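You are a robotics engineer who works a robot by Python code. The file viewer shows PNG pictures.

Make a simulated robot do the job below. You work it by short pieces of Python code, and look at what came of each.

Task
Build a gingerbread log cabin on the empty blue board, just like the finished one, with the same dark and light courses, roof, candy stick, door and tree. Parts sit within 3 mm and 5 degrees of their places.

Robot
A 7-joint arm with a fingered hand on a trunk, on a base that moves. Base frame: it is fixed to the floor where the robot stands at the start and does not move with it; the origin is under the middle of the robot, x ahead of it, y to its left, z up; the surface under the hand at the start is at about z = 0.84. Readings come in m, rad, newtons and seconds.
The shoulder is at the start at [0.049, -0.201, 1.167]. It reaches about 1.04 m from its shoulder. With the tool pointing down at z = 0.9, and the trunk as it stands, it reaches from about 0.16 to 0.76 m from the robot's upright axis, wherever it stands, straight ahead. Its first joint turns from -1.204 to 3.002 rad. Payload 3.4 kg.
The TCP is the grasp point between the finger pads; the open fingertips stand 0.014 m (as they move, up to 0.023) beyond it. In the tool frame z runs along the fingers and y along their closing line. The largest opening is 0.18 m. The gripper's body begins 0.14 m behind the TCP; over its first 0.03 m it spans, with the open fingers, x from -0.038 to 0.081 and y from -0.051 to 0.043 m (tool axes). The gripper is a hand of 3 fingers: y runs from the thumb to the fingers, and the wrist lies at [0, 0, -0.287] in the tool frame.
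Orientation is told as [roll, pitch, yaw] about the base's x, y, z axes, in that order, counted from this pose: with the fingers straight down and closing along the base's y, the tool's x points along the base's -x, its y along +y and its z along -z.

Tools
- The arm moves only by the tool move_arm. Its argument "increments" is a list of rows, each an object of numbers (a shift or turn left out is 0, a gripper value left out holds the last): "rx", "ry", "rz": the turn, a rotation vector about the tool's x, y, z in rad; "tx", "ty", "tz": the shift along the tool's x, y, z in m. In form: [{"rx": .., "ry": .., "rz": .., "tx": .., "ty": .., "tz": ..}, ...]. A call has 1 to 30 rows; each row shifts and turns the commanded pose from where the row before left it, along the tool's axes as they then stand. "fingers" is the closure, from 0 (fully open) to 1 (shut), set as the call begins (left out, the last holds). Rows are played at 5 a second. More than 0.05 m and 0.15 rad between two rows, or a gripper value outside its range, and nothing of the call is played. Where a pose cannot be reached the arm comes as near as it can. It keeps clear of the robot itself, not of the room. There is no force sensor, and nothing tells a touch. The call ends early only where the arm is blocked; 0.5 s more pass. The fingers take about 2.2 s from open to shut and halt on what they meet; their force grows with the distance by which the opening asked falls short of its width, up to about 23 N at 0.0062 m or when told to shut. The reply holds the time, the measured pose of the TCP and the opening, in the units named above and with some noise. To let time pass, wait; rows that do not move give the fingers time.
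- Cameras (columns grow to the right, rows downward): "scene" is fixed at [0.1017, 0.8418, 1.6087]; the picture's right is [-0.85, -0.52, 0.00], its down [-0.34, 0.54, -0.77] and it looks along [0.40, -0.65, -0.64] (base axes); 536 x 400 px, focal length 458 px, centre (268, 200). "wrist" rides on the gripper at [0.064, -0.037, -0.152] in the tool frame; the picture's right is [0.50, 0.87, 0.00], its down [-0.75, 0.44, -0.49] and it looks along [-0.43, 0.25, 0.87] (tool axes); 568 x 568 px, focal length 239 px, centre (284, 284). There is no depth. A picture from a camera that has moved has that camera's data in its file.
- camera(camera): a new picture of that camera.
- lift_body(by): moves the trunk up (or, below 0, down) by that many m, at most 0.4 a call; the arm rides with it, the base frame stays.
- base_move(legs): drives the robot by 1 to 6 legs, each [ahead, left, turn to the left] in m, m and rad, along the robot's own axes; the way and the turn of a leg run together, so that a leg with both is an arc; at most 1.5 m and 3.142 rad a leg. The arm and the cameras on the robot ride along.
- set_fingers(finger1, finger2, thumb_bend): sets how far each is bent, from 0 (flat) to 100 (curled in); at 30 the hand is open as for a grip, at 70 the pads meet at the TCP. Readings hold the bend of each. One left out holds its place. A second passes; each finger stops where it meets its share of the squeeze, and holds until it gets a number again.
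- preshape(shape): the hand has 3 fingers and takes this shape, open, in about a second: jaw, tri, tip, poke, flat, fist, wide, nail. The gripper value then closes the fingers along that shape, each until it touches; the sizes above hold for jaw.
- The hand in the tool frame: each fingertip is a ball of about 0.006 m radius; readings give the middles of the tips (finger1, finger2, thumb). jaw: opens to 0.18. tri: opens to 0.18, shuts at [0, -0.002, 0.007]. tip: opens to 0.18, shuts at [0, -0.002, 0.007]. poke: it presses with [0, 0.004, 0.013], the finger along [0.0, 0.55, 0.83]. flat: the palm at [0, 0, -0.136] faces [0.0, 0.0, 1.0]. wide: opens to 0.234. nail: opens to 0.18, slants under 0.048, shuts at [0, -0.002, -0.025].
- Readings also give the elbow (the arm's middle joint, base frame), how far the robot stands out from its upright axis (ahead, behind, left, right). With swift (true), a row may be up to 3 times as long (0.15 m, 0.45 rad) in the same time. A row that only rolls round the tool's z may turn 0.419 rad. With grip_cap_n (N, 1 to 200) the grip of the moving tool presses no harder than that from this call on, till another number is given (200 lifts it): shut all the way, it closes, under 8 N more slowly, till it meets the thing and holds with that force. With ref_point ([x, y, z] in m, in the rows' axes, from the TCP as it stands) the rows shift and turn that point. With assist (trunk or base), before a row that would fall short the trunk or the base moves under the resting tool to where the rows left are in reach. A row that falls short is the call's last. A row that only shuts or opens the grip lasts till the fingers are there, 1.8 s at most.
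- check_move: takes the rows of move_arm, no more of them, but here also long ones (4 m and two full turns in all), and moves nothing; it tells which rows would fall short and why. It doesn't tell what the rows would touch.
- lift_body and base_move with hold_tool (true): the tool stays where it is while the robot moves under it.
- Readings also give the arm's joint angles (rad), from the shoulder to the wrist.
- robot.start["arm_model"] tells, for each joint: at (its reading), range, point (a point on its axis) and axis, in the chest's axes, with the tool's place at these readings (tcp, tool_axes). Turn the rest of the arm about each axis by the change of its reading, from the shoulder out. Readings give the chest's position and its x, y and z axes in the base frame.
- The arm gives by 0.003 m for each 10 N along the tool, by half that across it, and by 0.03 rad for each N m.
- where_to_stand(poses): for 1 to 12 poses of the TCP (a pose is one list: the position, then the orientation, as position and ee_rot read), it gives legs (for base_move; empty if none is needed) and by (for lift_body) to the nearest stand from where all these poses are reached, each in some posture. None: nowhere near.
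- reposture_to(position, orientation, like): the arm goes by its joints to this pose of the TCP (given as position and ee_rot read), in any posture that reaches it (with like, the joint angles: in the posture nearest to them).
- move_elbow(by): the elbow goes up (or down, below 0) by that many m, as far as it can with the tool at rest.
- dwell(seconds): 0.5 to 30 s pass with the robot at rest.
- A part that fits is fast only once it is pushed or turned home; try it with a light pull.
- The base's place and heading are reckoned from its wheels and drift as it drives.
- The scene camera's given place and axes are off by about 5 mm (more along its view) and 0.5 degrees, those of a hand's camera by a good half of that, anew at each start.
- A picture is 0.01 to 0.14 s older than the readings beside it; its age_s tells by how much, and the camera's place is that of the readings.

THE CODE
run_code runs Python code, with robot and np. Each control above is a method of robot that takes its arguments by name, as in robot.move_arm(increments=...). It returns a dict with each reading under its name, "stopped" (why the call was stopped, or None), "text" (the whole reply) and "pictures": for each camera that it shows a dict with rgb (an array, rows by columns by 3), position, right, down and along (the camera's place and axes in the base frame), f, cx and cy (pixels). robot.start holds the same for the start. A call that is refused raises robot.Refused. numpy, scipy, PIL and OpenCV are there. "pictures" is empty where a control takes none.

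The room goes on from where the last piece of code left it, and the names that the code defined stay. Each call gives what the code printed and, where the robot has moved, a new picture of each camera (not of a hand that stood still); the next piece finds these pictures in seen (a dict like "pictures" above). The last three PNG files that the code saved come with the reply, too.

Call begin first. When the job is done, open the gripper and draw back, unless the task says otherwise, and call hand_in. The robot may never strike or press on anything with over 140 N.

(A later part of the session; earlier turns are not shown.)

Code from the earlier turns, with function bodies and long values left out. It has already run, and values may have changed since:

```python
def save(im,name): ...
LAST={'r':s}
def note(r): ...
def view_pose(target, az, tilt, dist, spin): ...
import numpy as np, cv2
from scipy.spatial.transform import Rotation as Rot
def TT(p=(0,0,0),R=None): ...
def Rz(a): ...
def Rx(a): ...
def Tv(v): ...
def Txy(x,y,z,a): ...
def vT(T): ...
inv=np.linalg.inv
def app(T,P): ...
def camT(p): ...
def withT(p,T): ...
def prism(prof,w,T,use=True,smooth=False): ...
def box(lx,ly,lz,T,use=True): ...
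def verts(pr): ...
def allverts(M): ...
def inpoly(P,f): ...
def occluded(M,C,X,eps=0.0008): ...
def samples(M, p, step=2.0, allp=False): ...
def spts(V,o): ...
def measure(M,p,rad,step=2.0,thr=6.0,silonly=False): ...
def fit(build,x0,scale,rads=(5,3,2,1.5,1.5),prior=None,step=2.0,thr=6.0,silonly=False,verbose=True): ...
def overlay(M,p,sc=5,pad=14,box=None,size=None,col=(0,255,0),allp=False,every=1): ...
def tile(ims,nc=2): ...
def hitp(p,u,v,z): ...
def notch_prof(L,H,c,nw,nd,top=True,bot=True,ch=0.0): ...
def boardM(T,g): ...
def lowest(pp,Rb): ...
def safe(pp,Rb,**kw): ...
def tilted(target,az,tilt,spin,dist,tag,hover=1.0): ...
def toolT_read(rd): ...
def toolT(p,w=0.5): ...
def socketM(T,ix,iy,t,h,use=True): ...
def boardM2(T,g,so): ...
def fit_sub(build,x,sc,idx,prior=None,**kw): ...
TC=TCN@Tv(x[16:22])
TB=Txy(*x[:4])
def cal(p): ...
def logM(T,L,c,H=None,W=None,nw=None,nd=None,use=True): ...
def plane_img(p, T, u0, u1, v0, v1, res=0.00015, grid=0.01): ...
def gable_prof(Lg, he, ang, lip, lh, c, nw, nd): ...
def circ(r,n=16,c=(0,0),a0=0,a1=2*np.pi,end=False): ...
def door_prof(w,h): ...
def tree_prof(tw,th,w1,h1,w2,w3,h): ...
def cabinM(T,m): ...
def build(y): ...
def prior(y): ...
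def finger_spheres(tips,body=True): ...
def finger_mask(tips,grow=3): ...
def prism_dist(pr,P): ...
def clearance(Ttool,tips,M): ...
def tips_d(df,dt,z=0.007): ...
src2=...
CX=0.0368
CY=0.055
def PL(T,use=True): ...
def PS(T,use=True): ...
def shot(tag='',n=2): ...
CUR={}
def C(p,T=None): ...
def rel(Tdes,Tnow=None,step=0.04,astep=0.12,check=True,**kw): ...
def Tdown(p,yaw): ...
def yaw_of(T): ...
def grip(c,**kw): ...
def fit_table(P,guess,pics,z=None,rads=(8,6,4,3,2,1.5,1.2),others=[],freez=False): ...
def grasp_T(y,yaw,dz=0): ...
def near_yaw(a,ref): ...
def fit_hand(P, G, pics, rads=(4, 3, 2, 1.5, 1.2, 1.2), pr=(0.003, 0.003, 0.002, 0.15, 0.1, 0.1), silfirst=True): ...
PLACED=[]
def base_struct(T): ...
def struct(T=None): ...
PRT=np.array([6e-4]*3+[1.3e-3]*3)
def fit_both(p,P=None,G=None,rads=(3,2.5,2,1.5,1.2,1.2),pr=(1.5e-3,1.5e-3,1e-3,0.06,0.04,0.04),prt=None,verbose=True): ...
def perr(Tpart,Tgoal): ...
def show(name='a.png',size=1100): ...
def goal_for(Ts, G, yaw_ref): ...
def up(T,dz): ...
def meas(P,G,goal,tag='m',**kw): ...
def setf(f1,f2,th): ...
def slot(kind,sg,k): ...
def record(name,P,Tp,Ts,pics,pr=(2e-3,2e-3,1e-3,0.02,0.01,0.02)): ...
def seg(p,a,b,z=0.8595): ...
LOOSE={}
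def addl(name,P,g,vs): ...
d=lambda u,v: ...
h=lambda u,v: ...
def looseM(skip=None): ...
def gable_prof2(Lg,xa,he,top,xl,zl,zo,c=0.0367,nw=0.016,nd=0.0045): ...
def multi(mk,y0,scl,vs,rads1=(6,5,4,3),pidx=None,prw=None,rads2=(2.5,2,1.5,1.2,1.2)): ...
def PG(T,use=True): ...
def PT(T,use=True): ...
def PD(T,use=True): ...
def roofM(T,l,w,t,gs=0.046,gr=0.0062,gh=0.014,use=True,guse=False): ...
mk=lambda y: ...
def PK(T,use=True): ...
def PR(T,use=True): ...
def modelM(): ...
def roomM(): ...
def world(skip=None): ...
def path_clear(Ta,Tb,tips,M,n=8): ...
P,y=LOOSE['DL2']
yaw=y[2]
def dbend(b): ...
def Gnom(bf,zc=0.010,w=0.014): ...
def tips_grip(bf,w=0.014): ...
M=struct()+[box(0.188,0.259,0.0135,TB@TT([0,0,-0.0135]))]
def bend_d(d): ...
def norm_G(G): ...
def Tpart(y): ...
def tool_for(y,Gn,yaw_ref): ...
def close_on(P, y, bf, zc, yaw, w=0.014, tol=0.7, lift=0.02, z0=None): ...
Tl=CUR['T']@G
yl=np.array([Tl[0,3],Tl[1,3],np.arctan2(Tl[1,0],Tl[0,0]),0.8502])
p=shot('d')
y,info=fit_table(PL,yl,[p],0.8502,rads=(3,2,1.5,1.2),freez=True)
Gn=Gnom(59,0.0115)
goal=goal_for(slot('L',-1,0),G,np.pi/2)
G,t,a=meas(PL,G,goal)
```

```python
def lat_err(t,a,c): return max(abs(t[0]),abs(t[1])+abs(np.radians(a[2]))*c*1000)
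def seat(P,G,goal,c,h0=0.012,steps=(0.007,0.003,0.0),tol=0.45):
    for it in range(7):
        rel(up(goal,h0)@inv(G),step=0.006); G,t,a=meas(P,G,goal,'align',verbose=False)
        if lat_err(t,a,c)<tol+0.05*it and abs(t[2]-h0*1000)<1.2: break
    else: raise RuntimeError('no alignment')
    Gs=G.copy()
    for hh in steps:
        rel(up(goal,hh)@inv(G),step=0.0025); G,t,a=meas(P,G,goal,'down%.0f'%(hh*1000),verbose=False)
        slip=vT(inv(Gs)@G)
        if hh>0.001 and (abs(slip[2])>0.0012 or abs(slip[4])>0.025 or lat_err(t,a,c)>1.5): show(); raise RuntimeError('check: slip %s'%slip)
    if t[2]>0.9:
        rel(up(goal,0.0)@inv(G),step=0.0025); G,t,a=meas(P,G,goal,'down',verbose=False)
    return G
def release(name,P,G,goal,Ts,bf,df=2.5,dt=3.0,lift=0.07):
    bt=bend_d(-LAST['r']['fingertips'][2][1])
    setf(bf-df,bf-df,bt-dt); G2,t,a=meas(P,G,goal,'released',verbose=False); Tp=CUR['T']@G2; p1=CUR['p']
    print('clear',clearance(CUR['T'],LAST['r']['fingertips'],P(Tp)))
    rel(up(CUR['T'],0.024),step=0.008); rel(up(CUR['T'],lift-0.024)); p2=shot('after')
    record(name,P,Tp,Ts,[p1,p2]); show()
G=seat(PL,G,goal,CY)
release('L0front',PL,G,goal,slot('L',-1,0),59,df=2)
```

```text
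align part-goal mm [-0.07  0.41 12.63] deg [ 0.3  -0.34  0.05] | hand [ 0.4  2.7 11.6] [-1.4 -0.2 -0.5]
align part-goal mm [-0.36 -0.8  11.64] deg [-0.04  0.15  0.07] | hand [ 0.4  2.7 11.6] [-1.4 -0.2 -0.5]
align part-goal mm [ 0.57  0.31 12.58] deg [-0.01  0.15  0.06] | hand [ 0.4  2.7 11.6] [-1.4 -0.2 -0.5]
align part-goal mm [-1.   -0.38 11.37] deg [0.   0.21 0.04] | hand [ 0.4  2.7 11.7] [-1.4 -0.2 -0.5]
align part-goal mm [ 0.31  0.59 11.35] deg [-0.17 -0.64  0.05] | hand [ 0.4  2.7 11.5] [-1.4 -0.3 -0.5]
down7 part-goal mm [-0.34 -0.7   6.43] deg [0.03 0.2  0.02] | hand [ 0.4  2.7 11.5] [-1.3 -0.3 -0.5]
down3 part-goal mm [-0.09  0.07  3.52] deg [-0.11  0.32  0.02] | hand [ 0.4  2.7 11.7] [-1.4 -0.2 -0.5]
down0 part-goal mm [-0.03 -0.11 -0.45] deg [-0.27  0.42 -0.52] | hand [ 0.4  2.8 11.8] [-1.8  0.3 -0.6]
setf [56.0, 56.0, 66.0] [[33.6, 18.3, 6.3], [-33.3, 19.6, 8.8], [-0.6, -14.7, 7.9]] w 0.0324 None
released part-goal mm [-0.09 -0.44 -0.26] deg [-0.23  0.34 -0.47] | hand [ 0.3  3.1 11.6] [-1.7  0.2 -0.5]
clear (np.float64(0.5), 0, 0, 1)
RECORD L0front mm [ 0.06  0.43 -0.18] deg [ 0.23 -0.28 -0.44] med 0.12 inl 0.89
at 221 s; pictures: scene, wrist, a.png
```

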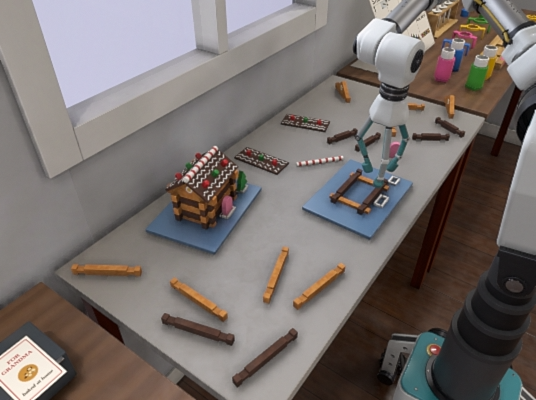

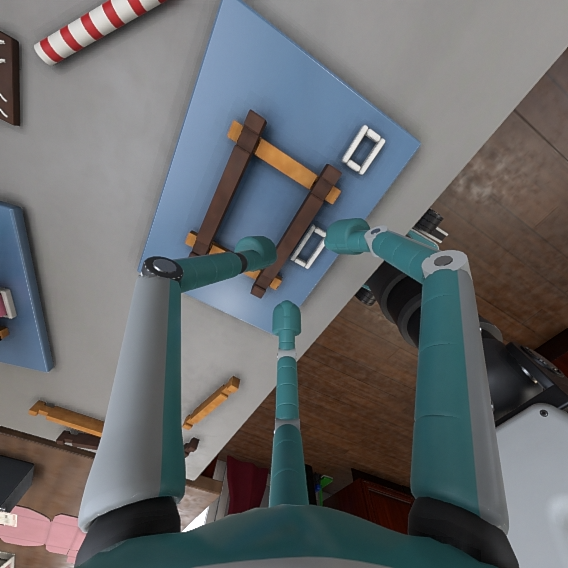

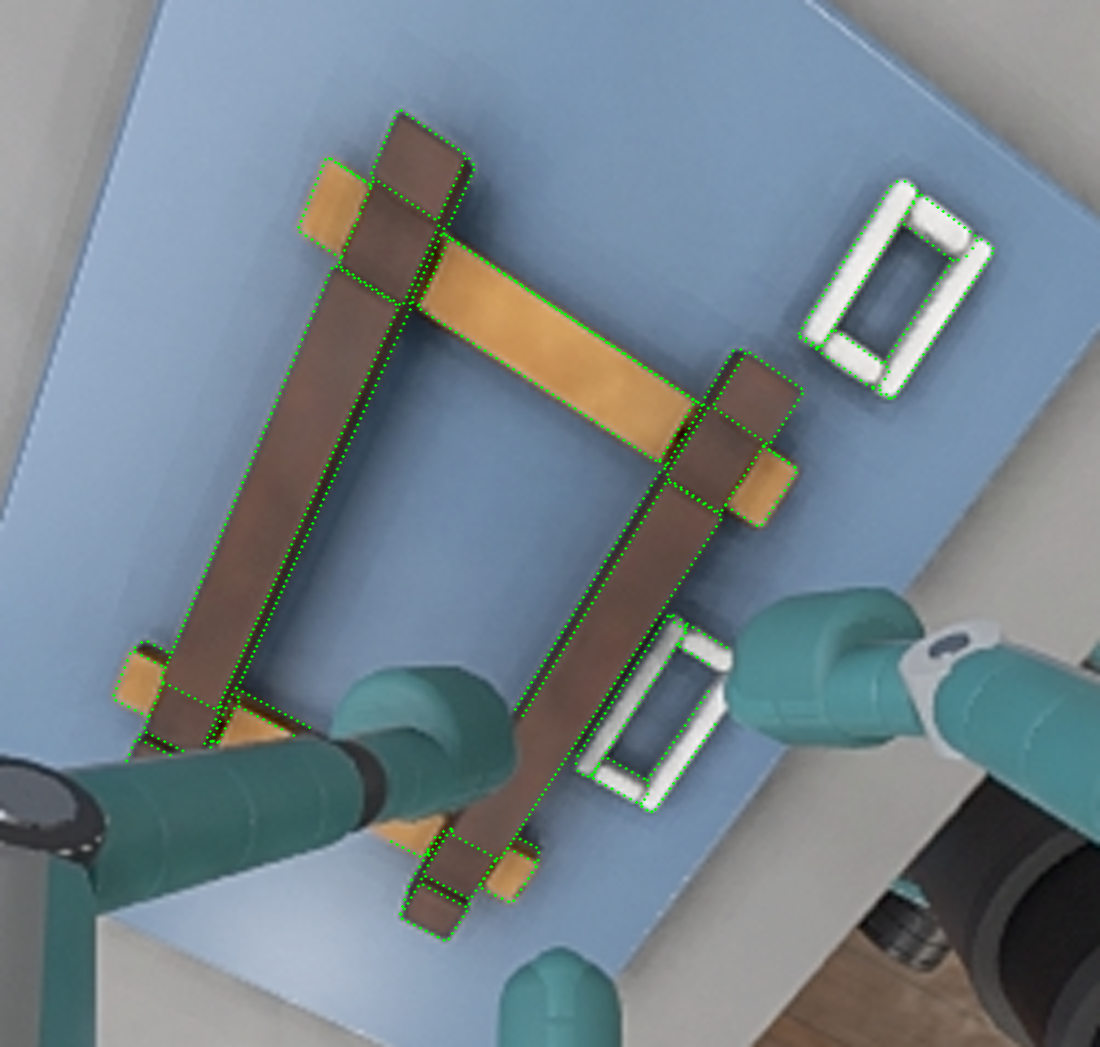

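```python
def blend(A,B,k): return A@Tv(k*vT(inv(A)@B))
KF={'E':None}
def move(Tdes,gain=0.5,**kw):
    # start from a blend of where the last move should have ended and where the tool was measured
    E=KF['E']; Tn=CUR['T']
    if E is not None and np.linalg.norm(E[:3,3]-Tn[:3,3])<0.004 and np.linalg.norm(vT(inv(E)@Tn)[3:])<0.03: Tn=blend(E,Tn,gain)
    KF['E']=None; r=rel(Tdes,Tnow=Tn,**kw); KF['E']=Tdes.copy(); return r
def part_pts(P,G):
    M=P(G); out=[]
    for pr in M:
        V=verts(pr); n=len(V)//2
        for a,b in [(i,(i+1)%n) for i in range(n)]+[(n+i,n+(i+1)%n) for i in range(n)]+[(i,i+n) for i in range(n)]:
            m=max(1,int(np.linalg.norm(V[a]-V[b])/0.008)); out+=[V[a]+(V[b]-V[a])*t for t in np.arange(m)/m]
    return np.array(out)
def sweep(Ta,Tb,M,held=None,tips=None):
    tips=LAST['r']['fingertips'] if tips is None else tips
    S=finger_spheres(tips)[:,:4]
    if held is not None: S=np.vstack([S,np.c_[held,np.zeros(len(held))]])
    v=vT(inv(Ta)@Tb); n=int(max(np.linalg.norm(v[:3])/0.012,np.linalg.norm(v[3:])/0.12))+2; Pw=[]
    for f in np.linspace(0,1,n):
        Pw.append(app(TT(Ta[:3,3]*(1-f)+Tb[:3,3]*f,Ta[:3,:3]@Rot.from_rotvec(v[3:]*f).as_matrix()),S[:,:3]))
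    Pw=np.vstack(Pw); rr=np.tile(S[:,3],n); best=(99.,-1)
    for k,pr in enumerate(M):
        V=verts(pr); near=((Pw>V.min(0)-0.05-rr[:,None])&(Pw<V.max(0)+0.05+rr[:,None])).all(1)
        if near.any(): best=min(best,(round(float((prism_dist(pr,Pw[near])-rr[near]).min())*1000,1),k))
    return best
def travel(Tdes,skip=None,held=None,minc=12,zs=None,via_yaw=None):
    # up, across, down; the turn goes by the wrist's own range (yaw 0..2pi)
    M=world(skip); Ta=CUR['T']; zs=max(zs or 0,Ta[2,3],Tdes[2,3])
    A=Ta.copy(); A[2,3]=zs; B=Tdes.copy(); B[2,3]=zs
    ya=CUR.get('yaw',yaw_of(Ta)); ya=ya+((yaw_of(Ta)-ya+np.pi)%(2*np.pi)-np.pi)
    yb=yaw_of(Tdes) if via_yaw is None else via_yaw
    legs=[A]
    if abs(yb-ya)>2.8: legs.append(Tdown((A[:3,3]+B[:3,3])/2,(ya+yb)/2))
    legs+=[B,Tdes]; Tc=Ta
    for L in legs:
        c=sweep(Tc,L,M,held)
        if c[0]<minc: raise RuntimeError('path clearance %s'%(c,))
        Tc=L
    for L in legs:
        v=vT(inv(CUR['T'])@L)
        if np.linalg.norm(v[:3])>0.001 or np.linalg.norm(v[3:])>0.01: move(L,step=0.035)
    CUR['yaw']=yb
def pick(name,bf,zc,yaw_ref,w=0.014,zs=0.97,openf=5,opent=5,lift=0.02,hov=0.075):
    P,y=LOOSE[name]; z0=y[3]; Gn=Gnom(bf,zc,w); Td=tool_for(y,Gn,yaw_ref); yaw=yaw_of(Td)
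    bt=bend_d(-(Gn[1,3]-w/2-0.0045))
    setf(bf-openf,bf-openf,bt-opent)
    c=sweep(up(Td,hov),Td,world(name)); print(name,'yaw %.2f'%yaw,'approach clearance',c)
    if c[0]<4: raise RuntimeError('approach')
    travel(up(Td,hov),zs=zs)
    p=shot('h'); y,info=fit_table(P,y,[p],z0,rads=(6,4,3,2,1.5,1.2),freez=True)
    if info['inl']<0.7: save(overlay(P(Tpart(y)),C(p),size=900,pad=40),'a.png'); raise RuntimeError('bad fit')
    LOOSE[name]=(P,np.r_[y[:3],z0])
    htop=max(v[2] for v in allverts(P(Tpart(y))))-(Td[2,3]-0.016)+0.008
    move(up(tool_for(y,Gn,yaw),htop),step=0.02); p=shot('h'); y,info=fit_table(P,y,[p],z0,rads=(3,2,1.5,1.2),freez=True)
    if info['inl']<0.7: save(overlay(P(Tpart(y)),C(p),size=900,pad=40),'a.png'); raise RuntimeError('bad fit')
    move(up(tool_for(y,Gn,yaw),0.001),step=0.007)
    G=close_on(P,y,bf,zc,yaw,w,z0=z0,lift=lift); del LOOSE[name]
    save(overlay(P(G),withT(CUR['p'],TC),size=800,pad=40),'a.png')
    return P,G
def close_on(P,y,bf,zc,yaw,w=0.014,tol=0.8,lift=0.02,z0=None):
    Gn=Gnom(bf,zc,w); Gn[1,3]-=0.0005
    for it in range(4):
        p=shot('g'); y,info=fit_table(P,y,[p],z0,rads=(3,2,1.5,1.2),freez=True)
        Td=tool_for(y,Gn,yaw); e=vT(inv(Td)@p['T0'])*1000; print('  err',e.round(1))
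        if info['inl']<0.7: raise RuntimeError('bad fit')
        if np.abs(e[:3]).max()<tol+0.1*it and abs(e[5])<10: break
        move(Td,step=0.005,gain=0.7)
    G=norm_G(inv(CUR['T'])@Tpart(y))
    bt=bend_d(-(Gn[1,3]-w/2-0.0045))
    setf(bf,bf,bt-1.5); setf(bf,bf,bt+4)
    p=shot('g'); G,info=fit_hand(P,G,[p])
    if lift:
        move(up(CUR['T'],lift),step=0.007); p=shot('l'); G,info=fit_hand(P,G,[p]); print(LAST['r']['bend'],LAST['r']['fingertips'])
        if info['inl']<0.7: raise RuntimeError('bad hand fit')
    return G
def seat(P,G,goal,c,h0=0.012,steps=(0.007,0.003,0.0),tol=0.5):
    for it in range(8):
        move(up(goal,h0)@inv(G),step=0.006,gain=0.7 if it==0 else 0.4); G,t,a=meas(P,G,goal,'align',verbose=False)
        if it>0 and lat_err(t,a,c)<tol+0.04*it and abs(t[2]-h0*1000)<1.2: break
    else: raise RuntimeError('no alignment')
    Gs=G.copy()
    for hh in steps:
        move(up(goal,hh)@inv(G),step=0.0025,gain=0.35); G,t,a=meas(P,G,goal,'down%.0f'%(hh*1000),verbose=False)
        slip=vT(inv(Gs)@G)
        if hh>0.001 and (abs(slip[2])>0.0012 or abs(slip[4])>0.025 or lat_err(t,a,c)>1.5): show(); raise RuntimeError('check: slip %s'%slip)
    for it in range(2):
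        if t[2]>0.8 or lat_err(t,a,c)>0.9:
            move(goal@inv(G),step=0.0025,gain=0.5); G,t,a=meas(P,G,goal,'down',verbose=False)
    return G
def release(name,P,G,goal,Ts,bf,df=2.5,dt=3.5,lift=0.07,side=0.0012):
    bt=bend_d(-LAST['r']['fingertips'][2][1])
    setf(bf-df,bf-df,bt-dt); G2,t,a=meas(P,G,goal,'released',verbose=False); Tp=CUR['T']@G2; p1=CUR['p']
    T1=CUR['T']@TT([0,side,0]); print('clear',clearance(T1,LAST['r']['fingertips'],P(Tp)))
    move(up(T1,0.001)); move(up(T1,0.024),step=0.006); move(up(T1,lift)); p2=shot('after')
    record(name,P,Tp,Ts,[p1,p2]); show()
def adj_slot(Ts,c,sup,k=0.5):
    # shift the slot towards the notches of the two supporting logs
    N=app(Ts,[[c,0,0],[-c,0,0]]); D=[]
    for n in N:
        cands=[app(Tp,[sg*(CY if P is PL else CX),0,0]) for nm,P,Tp in PLACED if nm in sup for sg in(1,-1)]
        q=min(cands,key=lambda q:np.linalg.norm((q-n)[:2])); D.append(Ts[:3,:3].T@np.r_[(q-n)[:2],0])
    D=np.array(D); print('support offsets mm',(D[:,:2]*1000).round(2).tolist())
    return Ts@Txy(k*D[:,0].mean(),k*D[:,1].mean(),0,k*(D[0,1]-D[1,1])/(2*c))
def carry(P,G,Ts,yaw_ref,zs=None):
    goal=goal_for(Ts,G,yaw_ref); H=part_pts(P,G)
    print('seat clearance',clearance(goal@inv(G),LAST['r']['fingertips'],world()))
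    zs=zs or max(0.96,goal[2,3]+0.075)
    move(up(CUR['T'],max(0.01,zs-CUR['T'][2,3])),step=0.02)
    travel(up(goal,0.06)@inv(G),held=H,zs=zs); G,t,a=meas(P,G,goal)
    move(up(goal,0.028)@inv(G),step=0.015,gain=0.8); G,t,a=meas(P,G,goal); show()
    return G,goal
for n in('DS3','DS4','LS1','LS2','DS1','DS2'):
    y=LOOSE[n][1]; Gn=Gnom(67,0.0115)
    for yr in(y[2],y[2]+np.pi):
        Td=tool_for(y,Gn,yr); print(n,round(yaw_of(Td),2),sweep(up(Td,0.075),Td,world(n),tips=tips_d(dbend(62),0.029)))
P,G=pick('DS3',67,0.0115,3.6)
```

```text
DS3 3.65 (38.1, 6)
DS3 0.51 (57.8, 6)
DS4 2.68 (25.1, 6)
DS4 5.82 (12.4, 6)
LS1 5.23 (22.8, 9)
LS1 2.09 (31.7, 5)
LS2 3.59 (77.7, 4)
LS2 0.45 (37.1, 9)
DS1 4.25 (23.4, 2)
DS1 1.11 (25.1, 18)
DS2 4.45 (23.5, 2)
DS2 1.31 (15.9, 2)
setf [62.0, 62.0, 61.0] [[21.9, 12.3, 7.0], [-21.2, 12.6, 7.8], [-0.2, -28.0, 7.7]] w 0.0311 None
DS3 yaw 3.65 approach clearance (37.8, 6)
table fit [ 0.325  -0.4467 -2.6302  0.8501] n 203 med 0.07 inl 0.92
table fit [ 0.3247 -0.4454 -2.6304  0.8506] n 267 med 0.09 inl 0.93
table fit [ 0.3241 -0.4465 -2.6295  0.8501] n 294 med 0.10 inl 0.89
  err [ 0.7 -0.8 -2.1 -0.7 -5.4  2.7]
table fit [ 0.3258 -0.4447 -2.6302  0.8506] n 299 med 0.09 inl 0.88
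  err [-0.6  0.1  0.5  2.8  3.1 -6. ]
setf [67.0, 67.0, 63.0] [[11.8, 7.0, 7.1], [-11.8, 7.3, 7.9], [0.5, -23.7, 7.7]] w 0.0167 None
setf [67.0, 67.0, 67.0] [[11.5, 6.6, 8.4], [-10.5, 8.4, 6.4], [-0.2, -14.8, 7.7]] w 0.0105 None
in hand mm [ 0.25 -4.05 12.45] deg [-0.19  1.58  0.26] n 319 med 0.14 inl 0.90 sd [0.16 0.11 0.53 8.57 8.75 2.34]
in hand mm [ 0.13 -4.03 12.76] deg [-0.64  2.48 -0.12] n 319 med 0.11 inl 0.94 sd [0.13 0.11 0.48 8.6  8.39 2.28]
[67.0, 67.0, 67.0] [[0.0105, 0.0079, 0.0084], [-0.0108, 0.0067, 0.0077], [0.0002, -0.0147, 0.0093]]
at 237 s; pictures: scene, wrist, a.png
```

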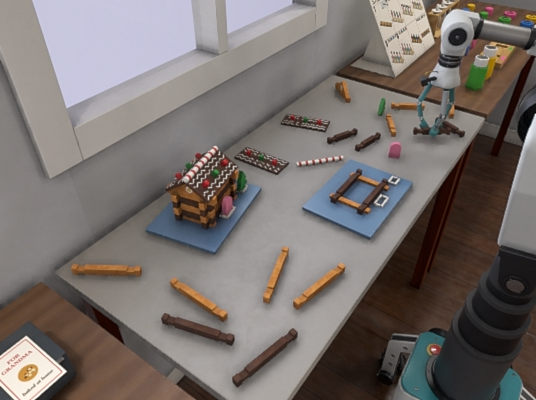

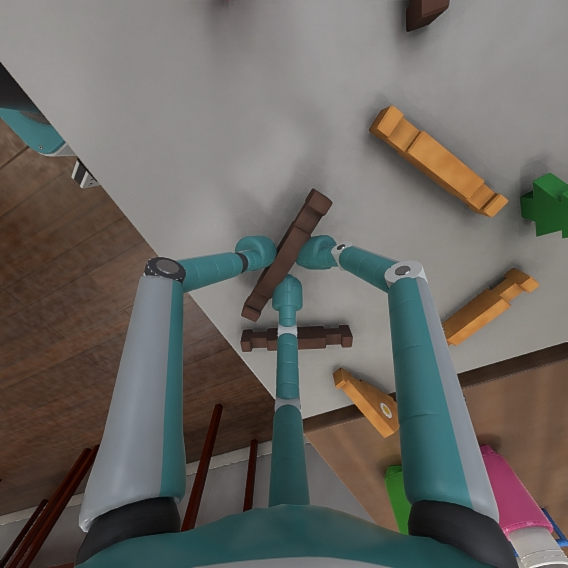

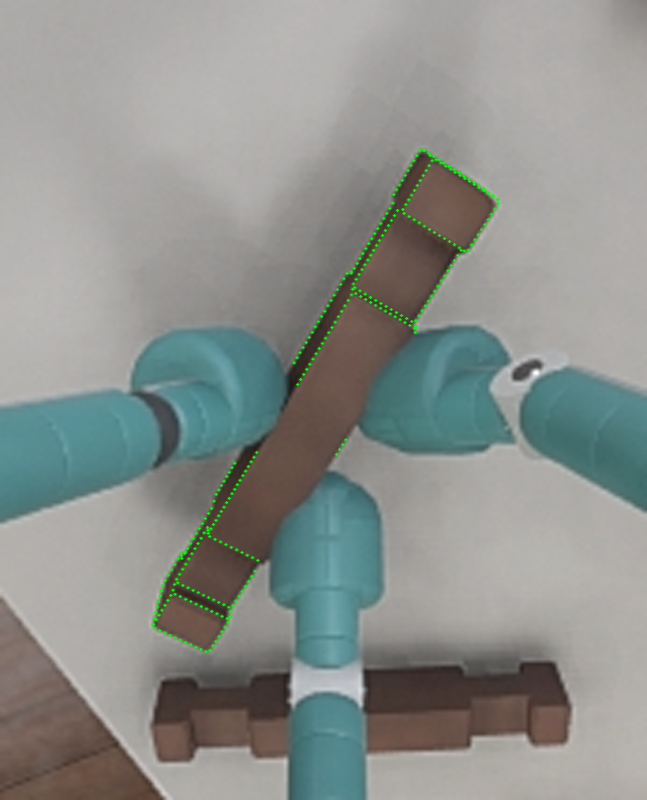

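```python
Ts=slot('S',1,0); Ta=adj_slot(Ts,CX,['L0back','L0front'])
G,goal=carry(P,G,Ta,np.pi)
```

```text
support offsets mm [[0.69, -0.41], [0.0, 0.05]]
seat clearance (np.float64(3.2), 73, 1, 27)
 corr [-0.3 -0.1 -0.1 -0.1 -0.2  0.3] struct n736 med 0.19 in 0.87 held n319 med 0.14 in 0.93
m part-goal mm [ 0.47 -0.06 59.35] deg [-0.52 -0.04 -0.03] | hand [ 0.4 -3.9 12.7] [-1.   2.5 -0.3]
 corr [-0.2  0.1 -0.   0.2  0.   0.1] struct n750 med 0.14 in 0.91 held n310 med 0.14 in 0.94
m part-goal mm [-0.17  0.81 27.53] deg [ 0.4  -0.03 -0.03] | hand [ 0.4 -3.9 12.7] [-0.8  2.5 -0.3]
at 245 s; pictures: scene, wrist, a.png
```

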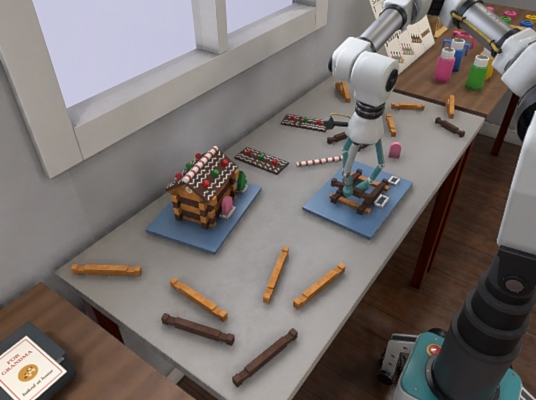

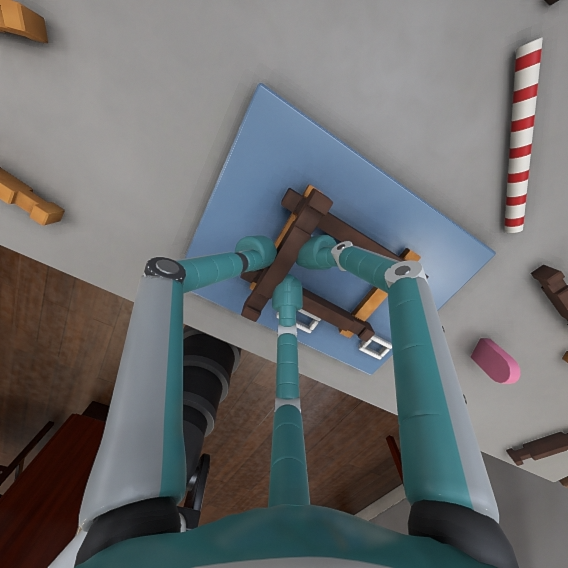

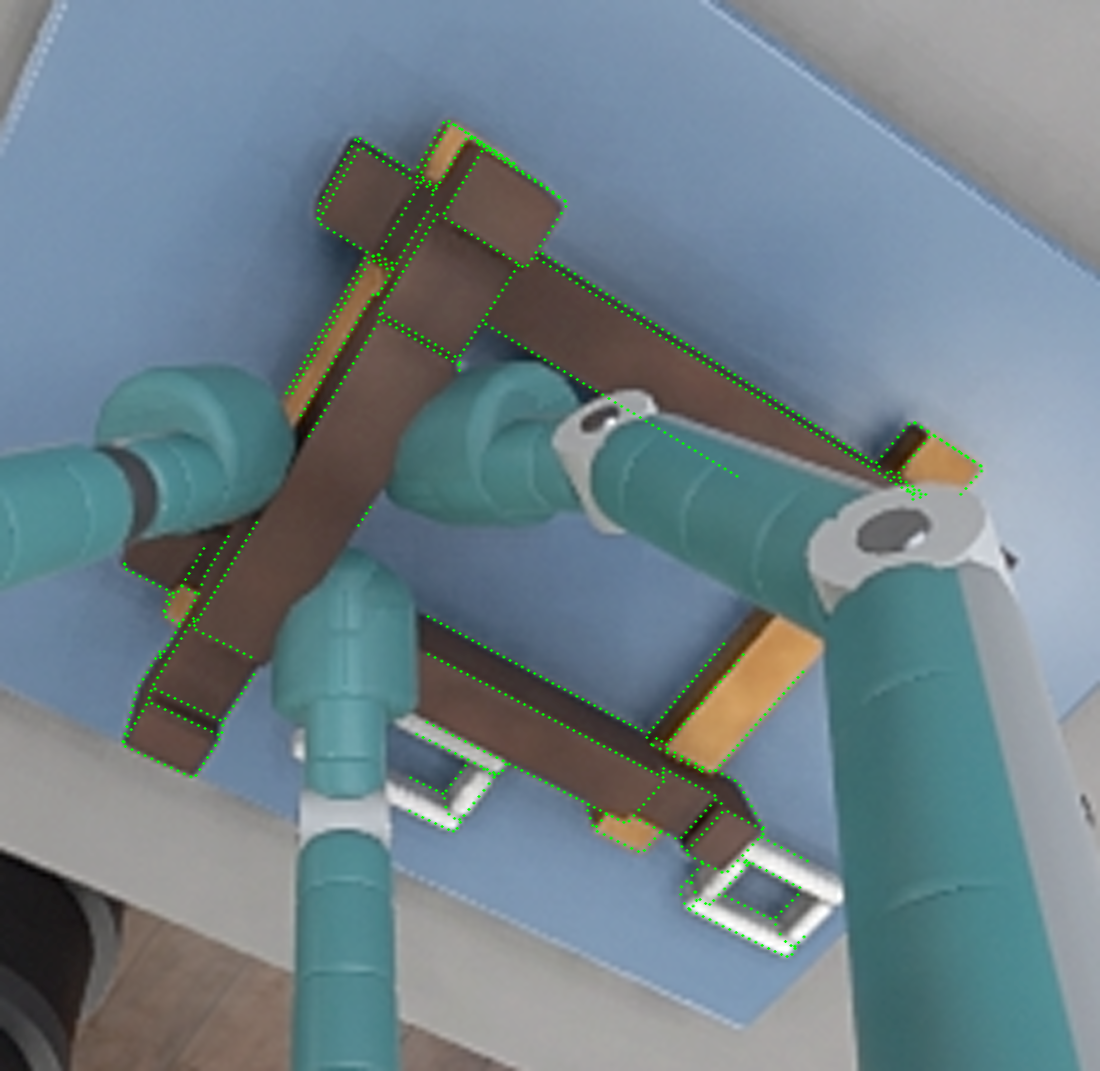

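```python
src2=src2.replace("        S.append(np.r_[P3(kn),0.009,k])","        if k==0:\n            for s_ in np.arange(-0.022,-L2,-0.006): S.append(np.r_[P3(T2+s_*u+0.008*n*(1+s_/L2)),0.0068,k])\n        S.append(np.r_[P3(kn),0.009,k])")
open('fing.py','w').write(src2); exec(src2)
G=seat(P,G,goal,CX)
release('S0left',P,G,goal,Ts,67,df=2)
```

```text
align part-goal mm [-0.23  0.27 12.21] deg [ 0.27 -0.24 -0.06] | hand [ 0.4 -4.  12.7] [-0.6  2.6 -0.3]
align part-goal mm [-0.07  0.17 12.36] deg [ 0.    0.26 -0.05] | hand [ 0.4 -4.  12.7] [-0.6  2.6 -0.3]
down7 part-goal mm [-0.63 -0.    7.19] deg [-0.05  0.31 -0.04] | hand [ 0.4 -4.  12.8] [-0.7  2.6 -0.3]
down3 part-goal mm [-0.16 -0.28  3.72] deg [-0.13  0.09 -0.14] | hand [ 0.4 -4.  12.7] [-0.8  2.7 -0.4]
down0 part-goal mm [0.24 0.02 1.  ] deg [-0.24 -0.05 -0.09] | hand [ 0.4 -4.  12.7] [-0.9  2.5 -0.3]
down part-goal mm [0.23 0.05 1.12] deg [-0.22 -0.09 -0.08] | hand [ 0.4 -4.  12.6] [-0.8  2.5 -0.3]
down part-goal mm [-0.08 -0.69  0.2 ] deg [-0.01 -0.07 -0.12] | hand [ 0.4 -4.  12.6] [-0.7  2.5 -0.4]
setf [65.0, 65.0, 62.0] [[14.6, 8.9, 8.2], [-14.8, 8.1, 6.6], [0.9, -25.1, 8.1]] w 0.0215 None
released part-goal mm [ 0.04  0.17 -0.28] deg [-0.07  0.62 -0.03] | hand [ 0.4 -4.8 13.3] [-0.8  3.2 -0.3]
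clear (np.float64(-0.9), 0, 0, 1)
RECORD S0left mm [ 0.18  0.22 -0.33] deg [-0.11  0.75 -0.23] med 0.16 inl 0.87
at 259 s; pictures: scene, wrist, a.png
```

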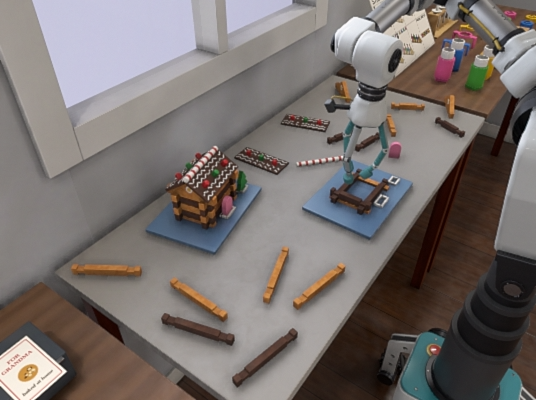

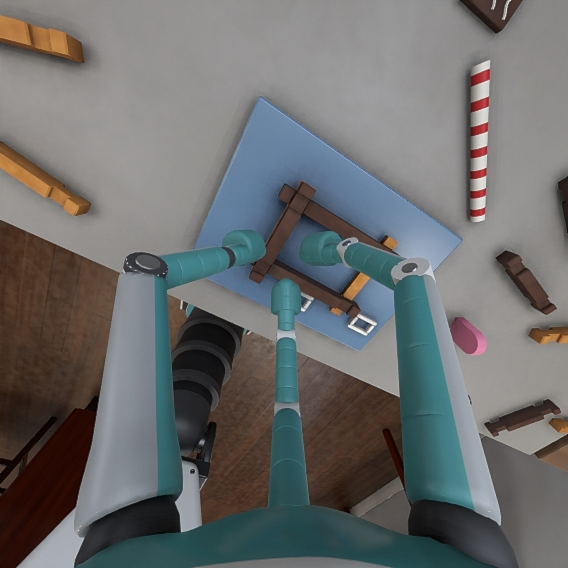

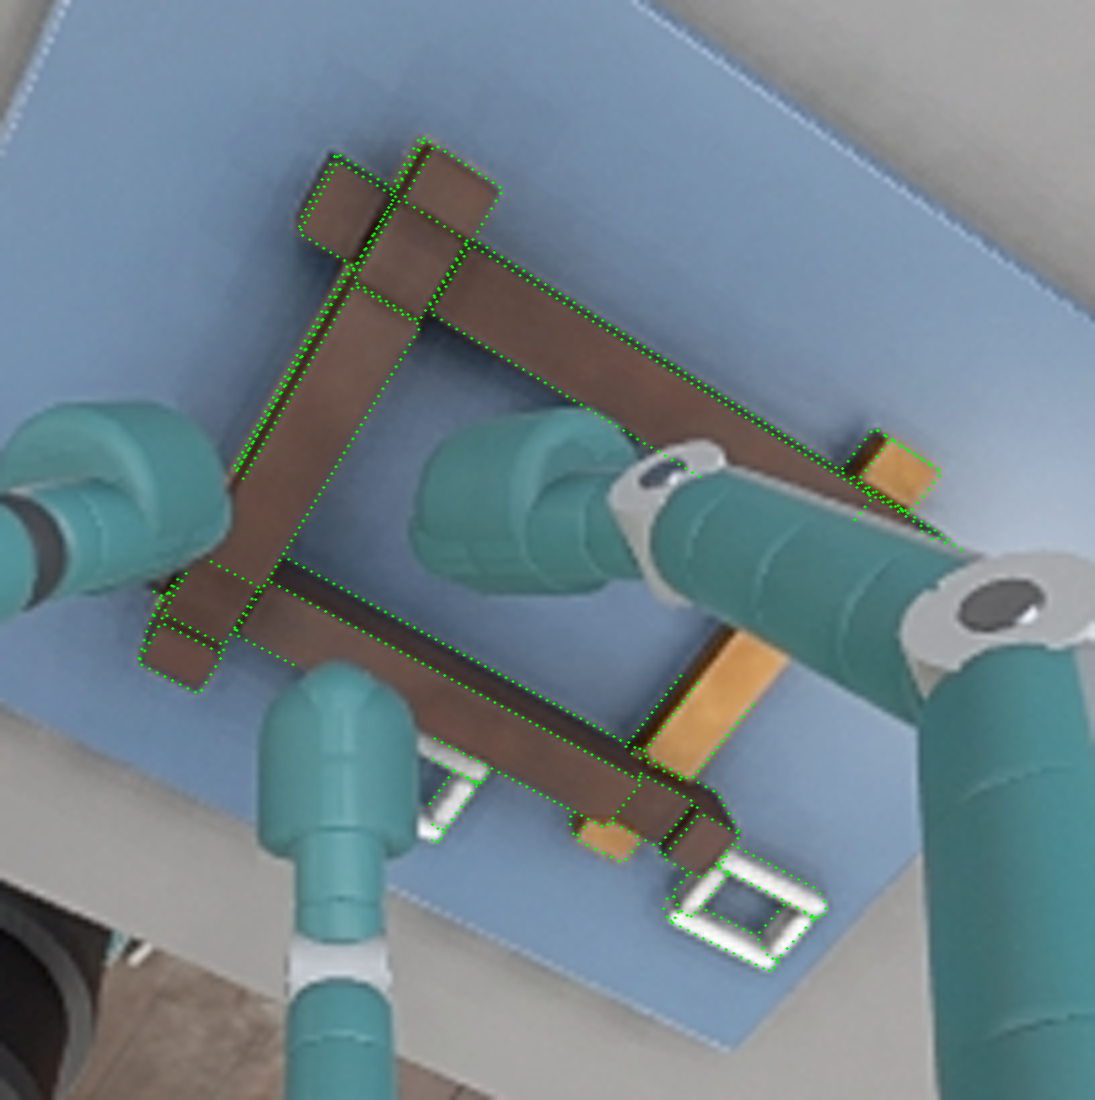

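```python
def level_last(Ts):
    n,P,T=PLACED[-1]; t,a=perr(T,Ts)
    if abs(t[2])<1.2 and np.abs(a[:2]).max()<1.6: PLACED[-1]=(n,P,Ts@Txy(t[0]/1000,t[1]/1000,0,np.radians(a[2])))
    else: print('NOT LEVEL',t,a)
for i,Ts_ in enumerate([slot('L',1,0),slot('L',-1,0),slot('S',1,0)]):
    n,P_,T_=PLACED[i]; t,a=perr(T_,Ts_); PLACED[i]=(n,P_,Ts_@Txy(t[0]/1000,t[1]/1000,0,np.radians(a[2])))
SLOTS={'L0back':slot('L',1,0),'L0front':slot('L',-1,0),'S0left':slot('S',1,0)}
def do_log(src,yaw_pick,kind,sg,k,yaw_place,bf=None,zs=0.97):
    bf=bf or (62 if kind=='L' else 67)
    name=kind+str(k)+({1:'back',-1:'front'} if kind=='L' else {1:'left',-1:'right'})[sg]
    sup=['S%dleft'%(k-1),'S%dright'%(k-1)] if kind=='L' else ['L%dback'%k,'L%dfront'%k]
    c=CY if kind=='L' else CX
    P,G=pick(src,bf,0.0112,yaw_pick,zs=zs); CUR['held']=(P,G)
    Ts=slot(kind,sg,k); Ta=adj_slot(Ts,c,sup); SLOTS[name]=Ts
    G,goal=carry(P,G,Ta,yaw_place,zs=zs); CUR['held']=(P,G); CUR['goal']=goal
    G=seat(P,G,goal,c); CUR['held']=(P,G)
    release(name,P,G,goal,Ts,bf,df=3,side=0.002 if kind=='S' else 0.0012); level_last(Ts); CUR['held']=None
do_log('DS4',2.68,'S',-1,0,np.pi)
```

```text
setf [62.0, 62.0, 60.0] [[21.2, 12.1, 7.8], [-21.7, 11.9, 8.2], [0.3, -29.1, 7.9]] w 0.0305 None
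DS4 yaw 2.68 approach clearance (25.3, 7)
table fit [ 0.2905 -0.537   2.6746  0.8503] n 213 med 0.08 inl 0.91
table fit [ 0.2919 -0.5357  2.6753  0.8495] n 258 med 0.11 inl 0.87
table fit [ 0.2917 -0.5354  2.6762  0.8492] n 278 med 0.11 inl 0.83
  err [ 0.3 -1.5 -1.9 -4.2 -4.4 -2.6]
table fit [ 0.2904 -0.5352  2.6764  0.8496] n 280 med 0.10 inl 0.88
  err [ 0.5 -0.7 -0.4 -1.8  4.9 -2.5]
setf [67.0, 67.0, 63.0] [[11.6, 6.8, 7.9], [-10.8, 6.8, 8.2], [-0.7, -22.8, 8.2]] w 0.0166 None
setf [67.0, 67.0, 67.0] [[12.0, 6.9, 7.4], [-10.8, 6.8, 8.2], [0.0, -15.2, 9.1]] w 0.0106 None
in hand mm [-0.24 -3.83 12.38] deg [-0.76  1.87 -0.29] n 309 med 0.11 inl 0.90 sd [0.15 0.12 0.51 8.74 8.73 2.39]
in hand mm [-0.38 -3.78 12.68] deg [-1.01  0.36 -0.03] n 298 med 0.10 inl 0.90 sd [0.14 0.12 0.53 9.25 8.44 2.33]
[67.0, 67.0, 67.0] [[0.012, 0.0069, 0.0074], [-0.0108, 0.0068, 0.0082], [0.0, -0.0152, 0.0091]]
support offsets mm [[0.62, -0.41], [-0.85, 0.06]]
seat clearance (np.float64(3.2), 71, 0, 1)
 corr [ 0.2 -0.7 -0.1 -0.3  0.5  0.6] struct n1113 med 0.17 in 0.91 held n315 med 0.10 in 0.95
m part-goal mm [ 1.14  0.42 59.74] deg [-0.11 -0.36 -0.02] | hand [-0.1 -3.8 12.6] [-1.6  0.1  0.2]
 corr [-0.2  0.3 -0.1 -0.8  0.7  0.8] struct n1261 med 0.17 in 0.92 held n293 med 0.12 in 0.94
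m part-goal mm [ 0.11 -1.22 28.45] deg [-0.38  0.08 -0.03] | hand [-0.1 -3.8 12.6] [-1.6  0.1  0.2]
align part-goal mm [ 0.4  -0.4  12.55] deg [-0.12  0.14 -0.02] | hand [-0.1 -3.8 12.7] [-1.3  0.2  0.2]
align part-goal mm [ 0.34  0.19 12.28] deg [-0.08  0.18 -0.03] | hand [-0.1 -3.8 12.7] [-1.3  0.3  0.2]
down7 part-goal mm [ 1.12 -0.26  8.19] deg [ 0.15 -0.26 -0.01] | hand [-0.1 -3.8 12.7] [-1.4  0.2  0.2]
down3 part-goal mm [ 0.16 -0.76  3.18] deg [ 0.1   0.82 -0.42] | hand [ 0.  -3.9 12.6] [-1.5  1.3 -0.2]
down0 part-goal mm [-0.06 -0.54  0.35] deg [-0.05  0.44  0.14] | hand [ 0.  -3.9 12.6] [-1.5  1.4 -0.2]
setf [64.0, 64.0, 62.0] [[17.5, 10.4, 7.0], [-15.9, 9.5, 7.4], [0.4, -25.5, 7.9]] w 0.0235 None
released part-goal mm [ 0.24 -0.57 -0.12] deg [-0.26  1.53  0.1 ] | hand [ 0.2 -3.9 13.1] [-1.7  2.5 -0.3]
clear (np.float64(0.9), 0, 1, 39)
RECORD S0right mm [ 0.14 -0.62 -0.17] deg [-0.23  1.61 -0.07] med 0.23 inl 0.86
NOT LEVEL [ 0.14447 -0.61852 -0.17447] [-0.22821  1.61104 -0.07323]
at 296 s; pictures: scene, wrist, a.png
```

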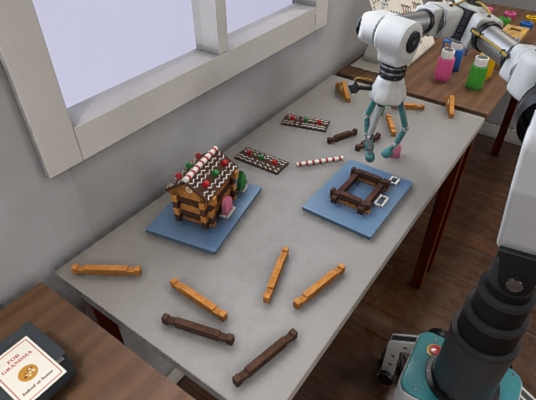

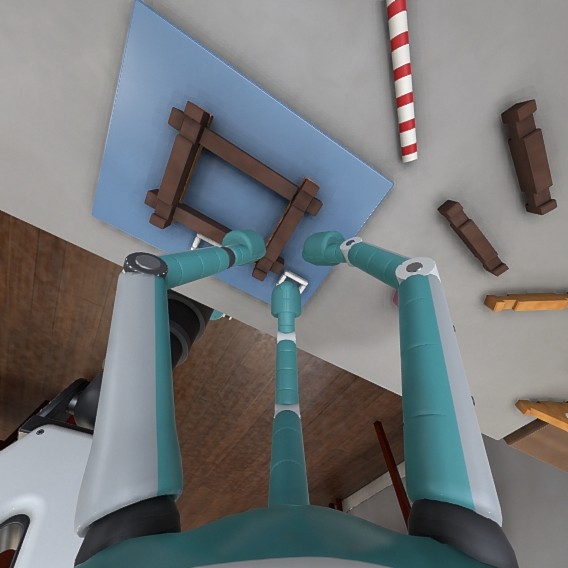

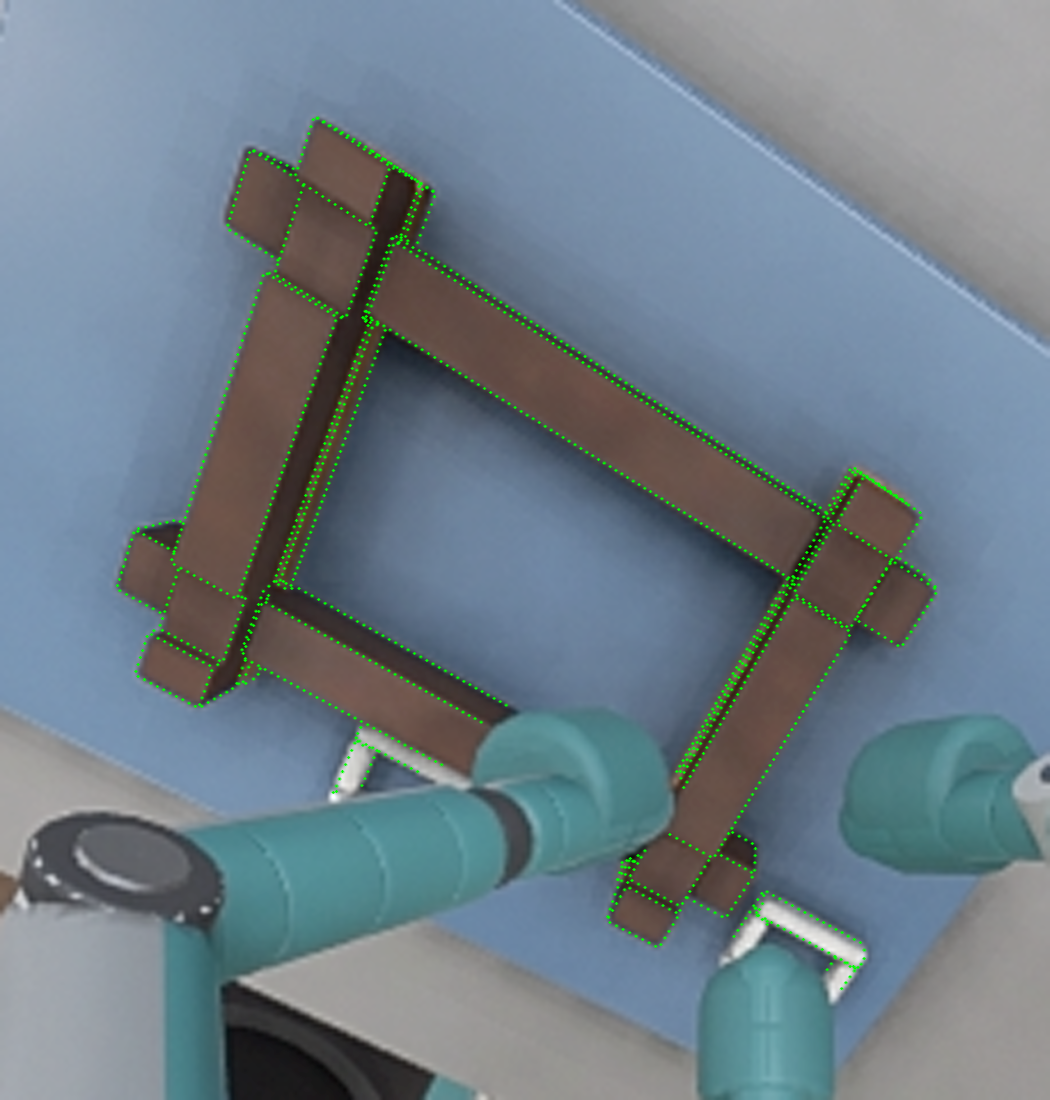

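```python
def refit(pics,which=None,rads=(3,2.5,2,1.5,1.2,1.2),store=True,pr=(1.5e-3,1.5e-3,1e-3,0.03,0.02,0.02)):
    idx=[i for i,(n,_,_) in enumerate(PLACED) if which is None or n in which]; m=len(idx); n=len(pics)
    S=base_struct(TB)
    for i,(nm,P,T) in enumerate(PLACED):
        if i not in idx: S+=P(TB@T)
    def b(v):
        M=list(S)
        for j,i in enumerate(idx): M+=PLACED[i][1](TB@PLACED[i][2]@Tv(v[6*j:6*j+6]))
        return [(M,C(p,p['T0']@Tv(v[6*m+6*k:6*m+6*k+6]))) for k,p in enumerate(pics)]
    w=np.r_[np.tile(pr,m),np.tile(PRT,n)]; scl=np.r_[np.tile([1e-3]*3+[1e-2]*3,m),np.tile([1e-3]*3+[4e-3]*3,n)]
    v,info=fit(b,np.zeros(6*(m+n)),scl,rads=rads,prior=lambda v:v/w,step=1.5)
    B=b(v)
    for j,i in enumerate(idx):
        nm,P,T=PLACED[i]; T2=T@Tv(v[6*j:6*j+6]); t,a=perr(T2,SLOTS[nm]); print('%-9s'%nm,'mm',t.round(2),'deg',a.round(2))
        if store:
            if nm[0] in 'LS' and abs(t[2])<1.2 and np.abs(a[:2]).max()<1.6: T2=SLOTS[nm]@Txy(t[0]/1000,t[1]/1000,t[2]/2000,np.radians(a[2]))
            PLACED[i]=(nm,P,T2)
    return B
def inspect(h,views=((np.pi/2,0.7,1.05),(np.pi,0.55,2.62),(-np.pi/2,0.55,4.19)),dist=0.24,zs=1.0):
    pics=[]; c=app(TB,[0,0,h])
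    if LAST['r']['width']<0.15:
        if CUR['T'][2,3]<zs-0.001: move(up(CUR['T'],zs-CUR['T'][2,3]))
        setf(30,30,30)
    for az,tilt,spin in views:
        pp,Rb=view_pose(c,az,tilt,dist,spin); Td=TT(pp,Rb); Th=Tdown([pp[0],pp[1],max(zs,pp[2]+0.01)],spin)
        travel(Th,via_yaw=spin); cl=sweep(Th,Td,world())
        if cl[0]<15: raise RuntimeError('inspect clearance %s'%(cl,))
        move(Td); pics.append(shot('insp')); move(Th)
    return pics
pics=inspect(0.015)
B=refit(pics); save(tile([overlay(*b_,size=750) for b_ in B]),'a.png')
```

```text
setf [50.0, 50.0, 40.0] [[43.9, 25.2, 11.1], [-43.6, 24.5, 10.7], [-0.7, -56.7, 11.3]] w 0.0788 None
fit n=5490 med=0.15 inl=0.88
L0back    mm [-0.33 -0.21 -0.57] deg [ 0.23 -0.26 -0.41]
L0front   mm [-0.48  0.51 -0.61] deg [-0.01 -0.33 -0.26]
S0left    mm [-0.2  -0.11 -0.79] deg [ 0.02 -0.01 -0.06]
S0right   mm [-0.73 -0.71 -0.67] deg [0.1  0.08 0.14]
at 322 s; pictures: scene, wrist, a.png
```

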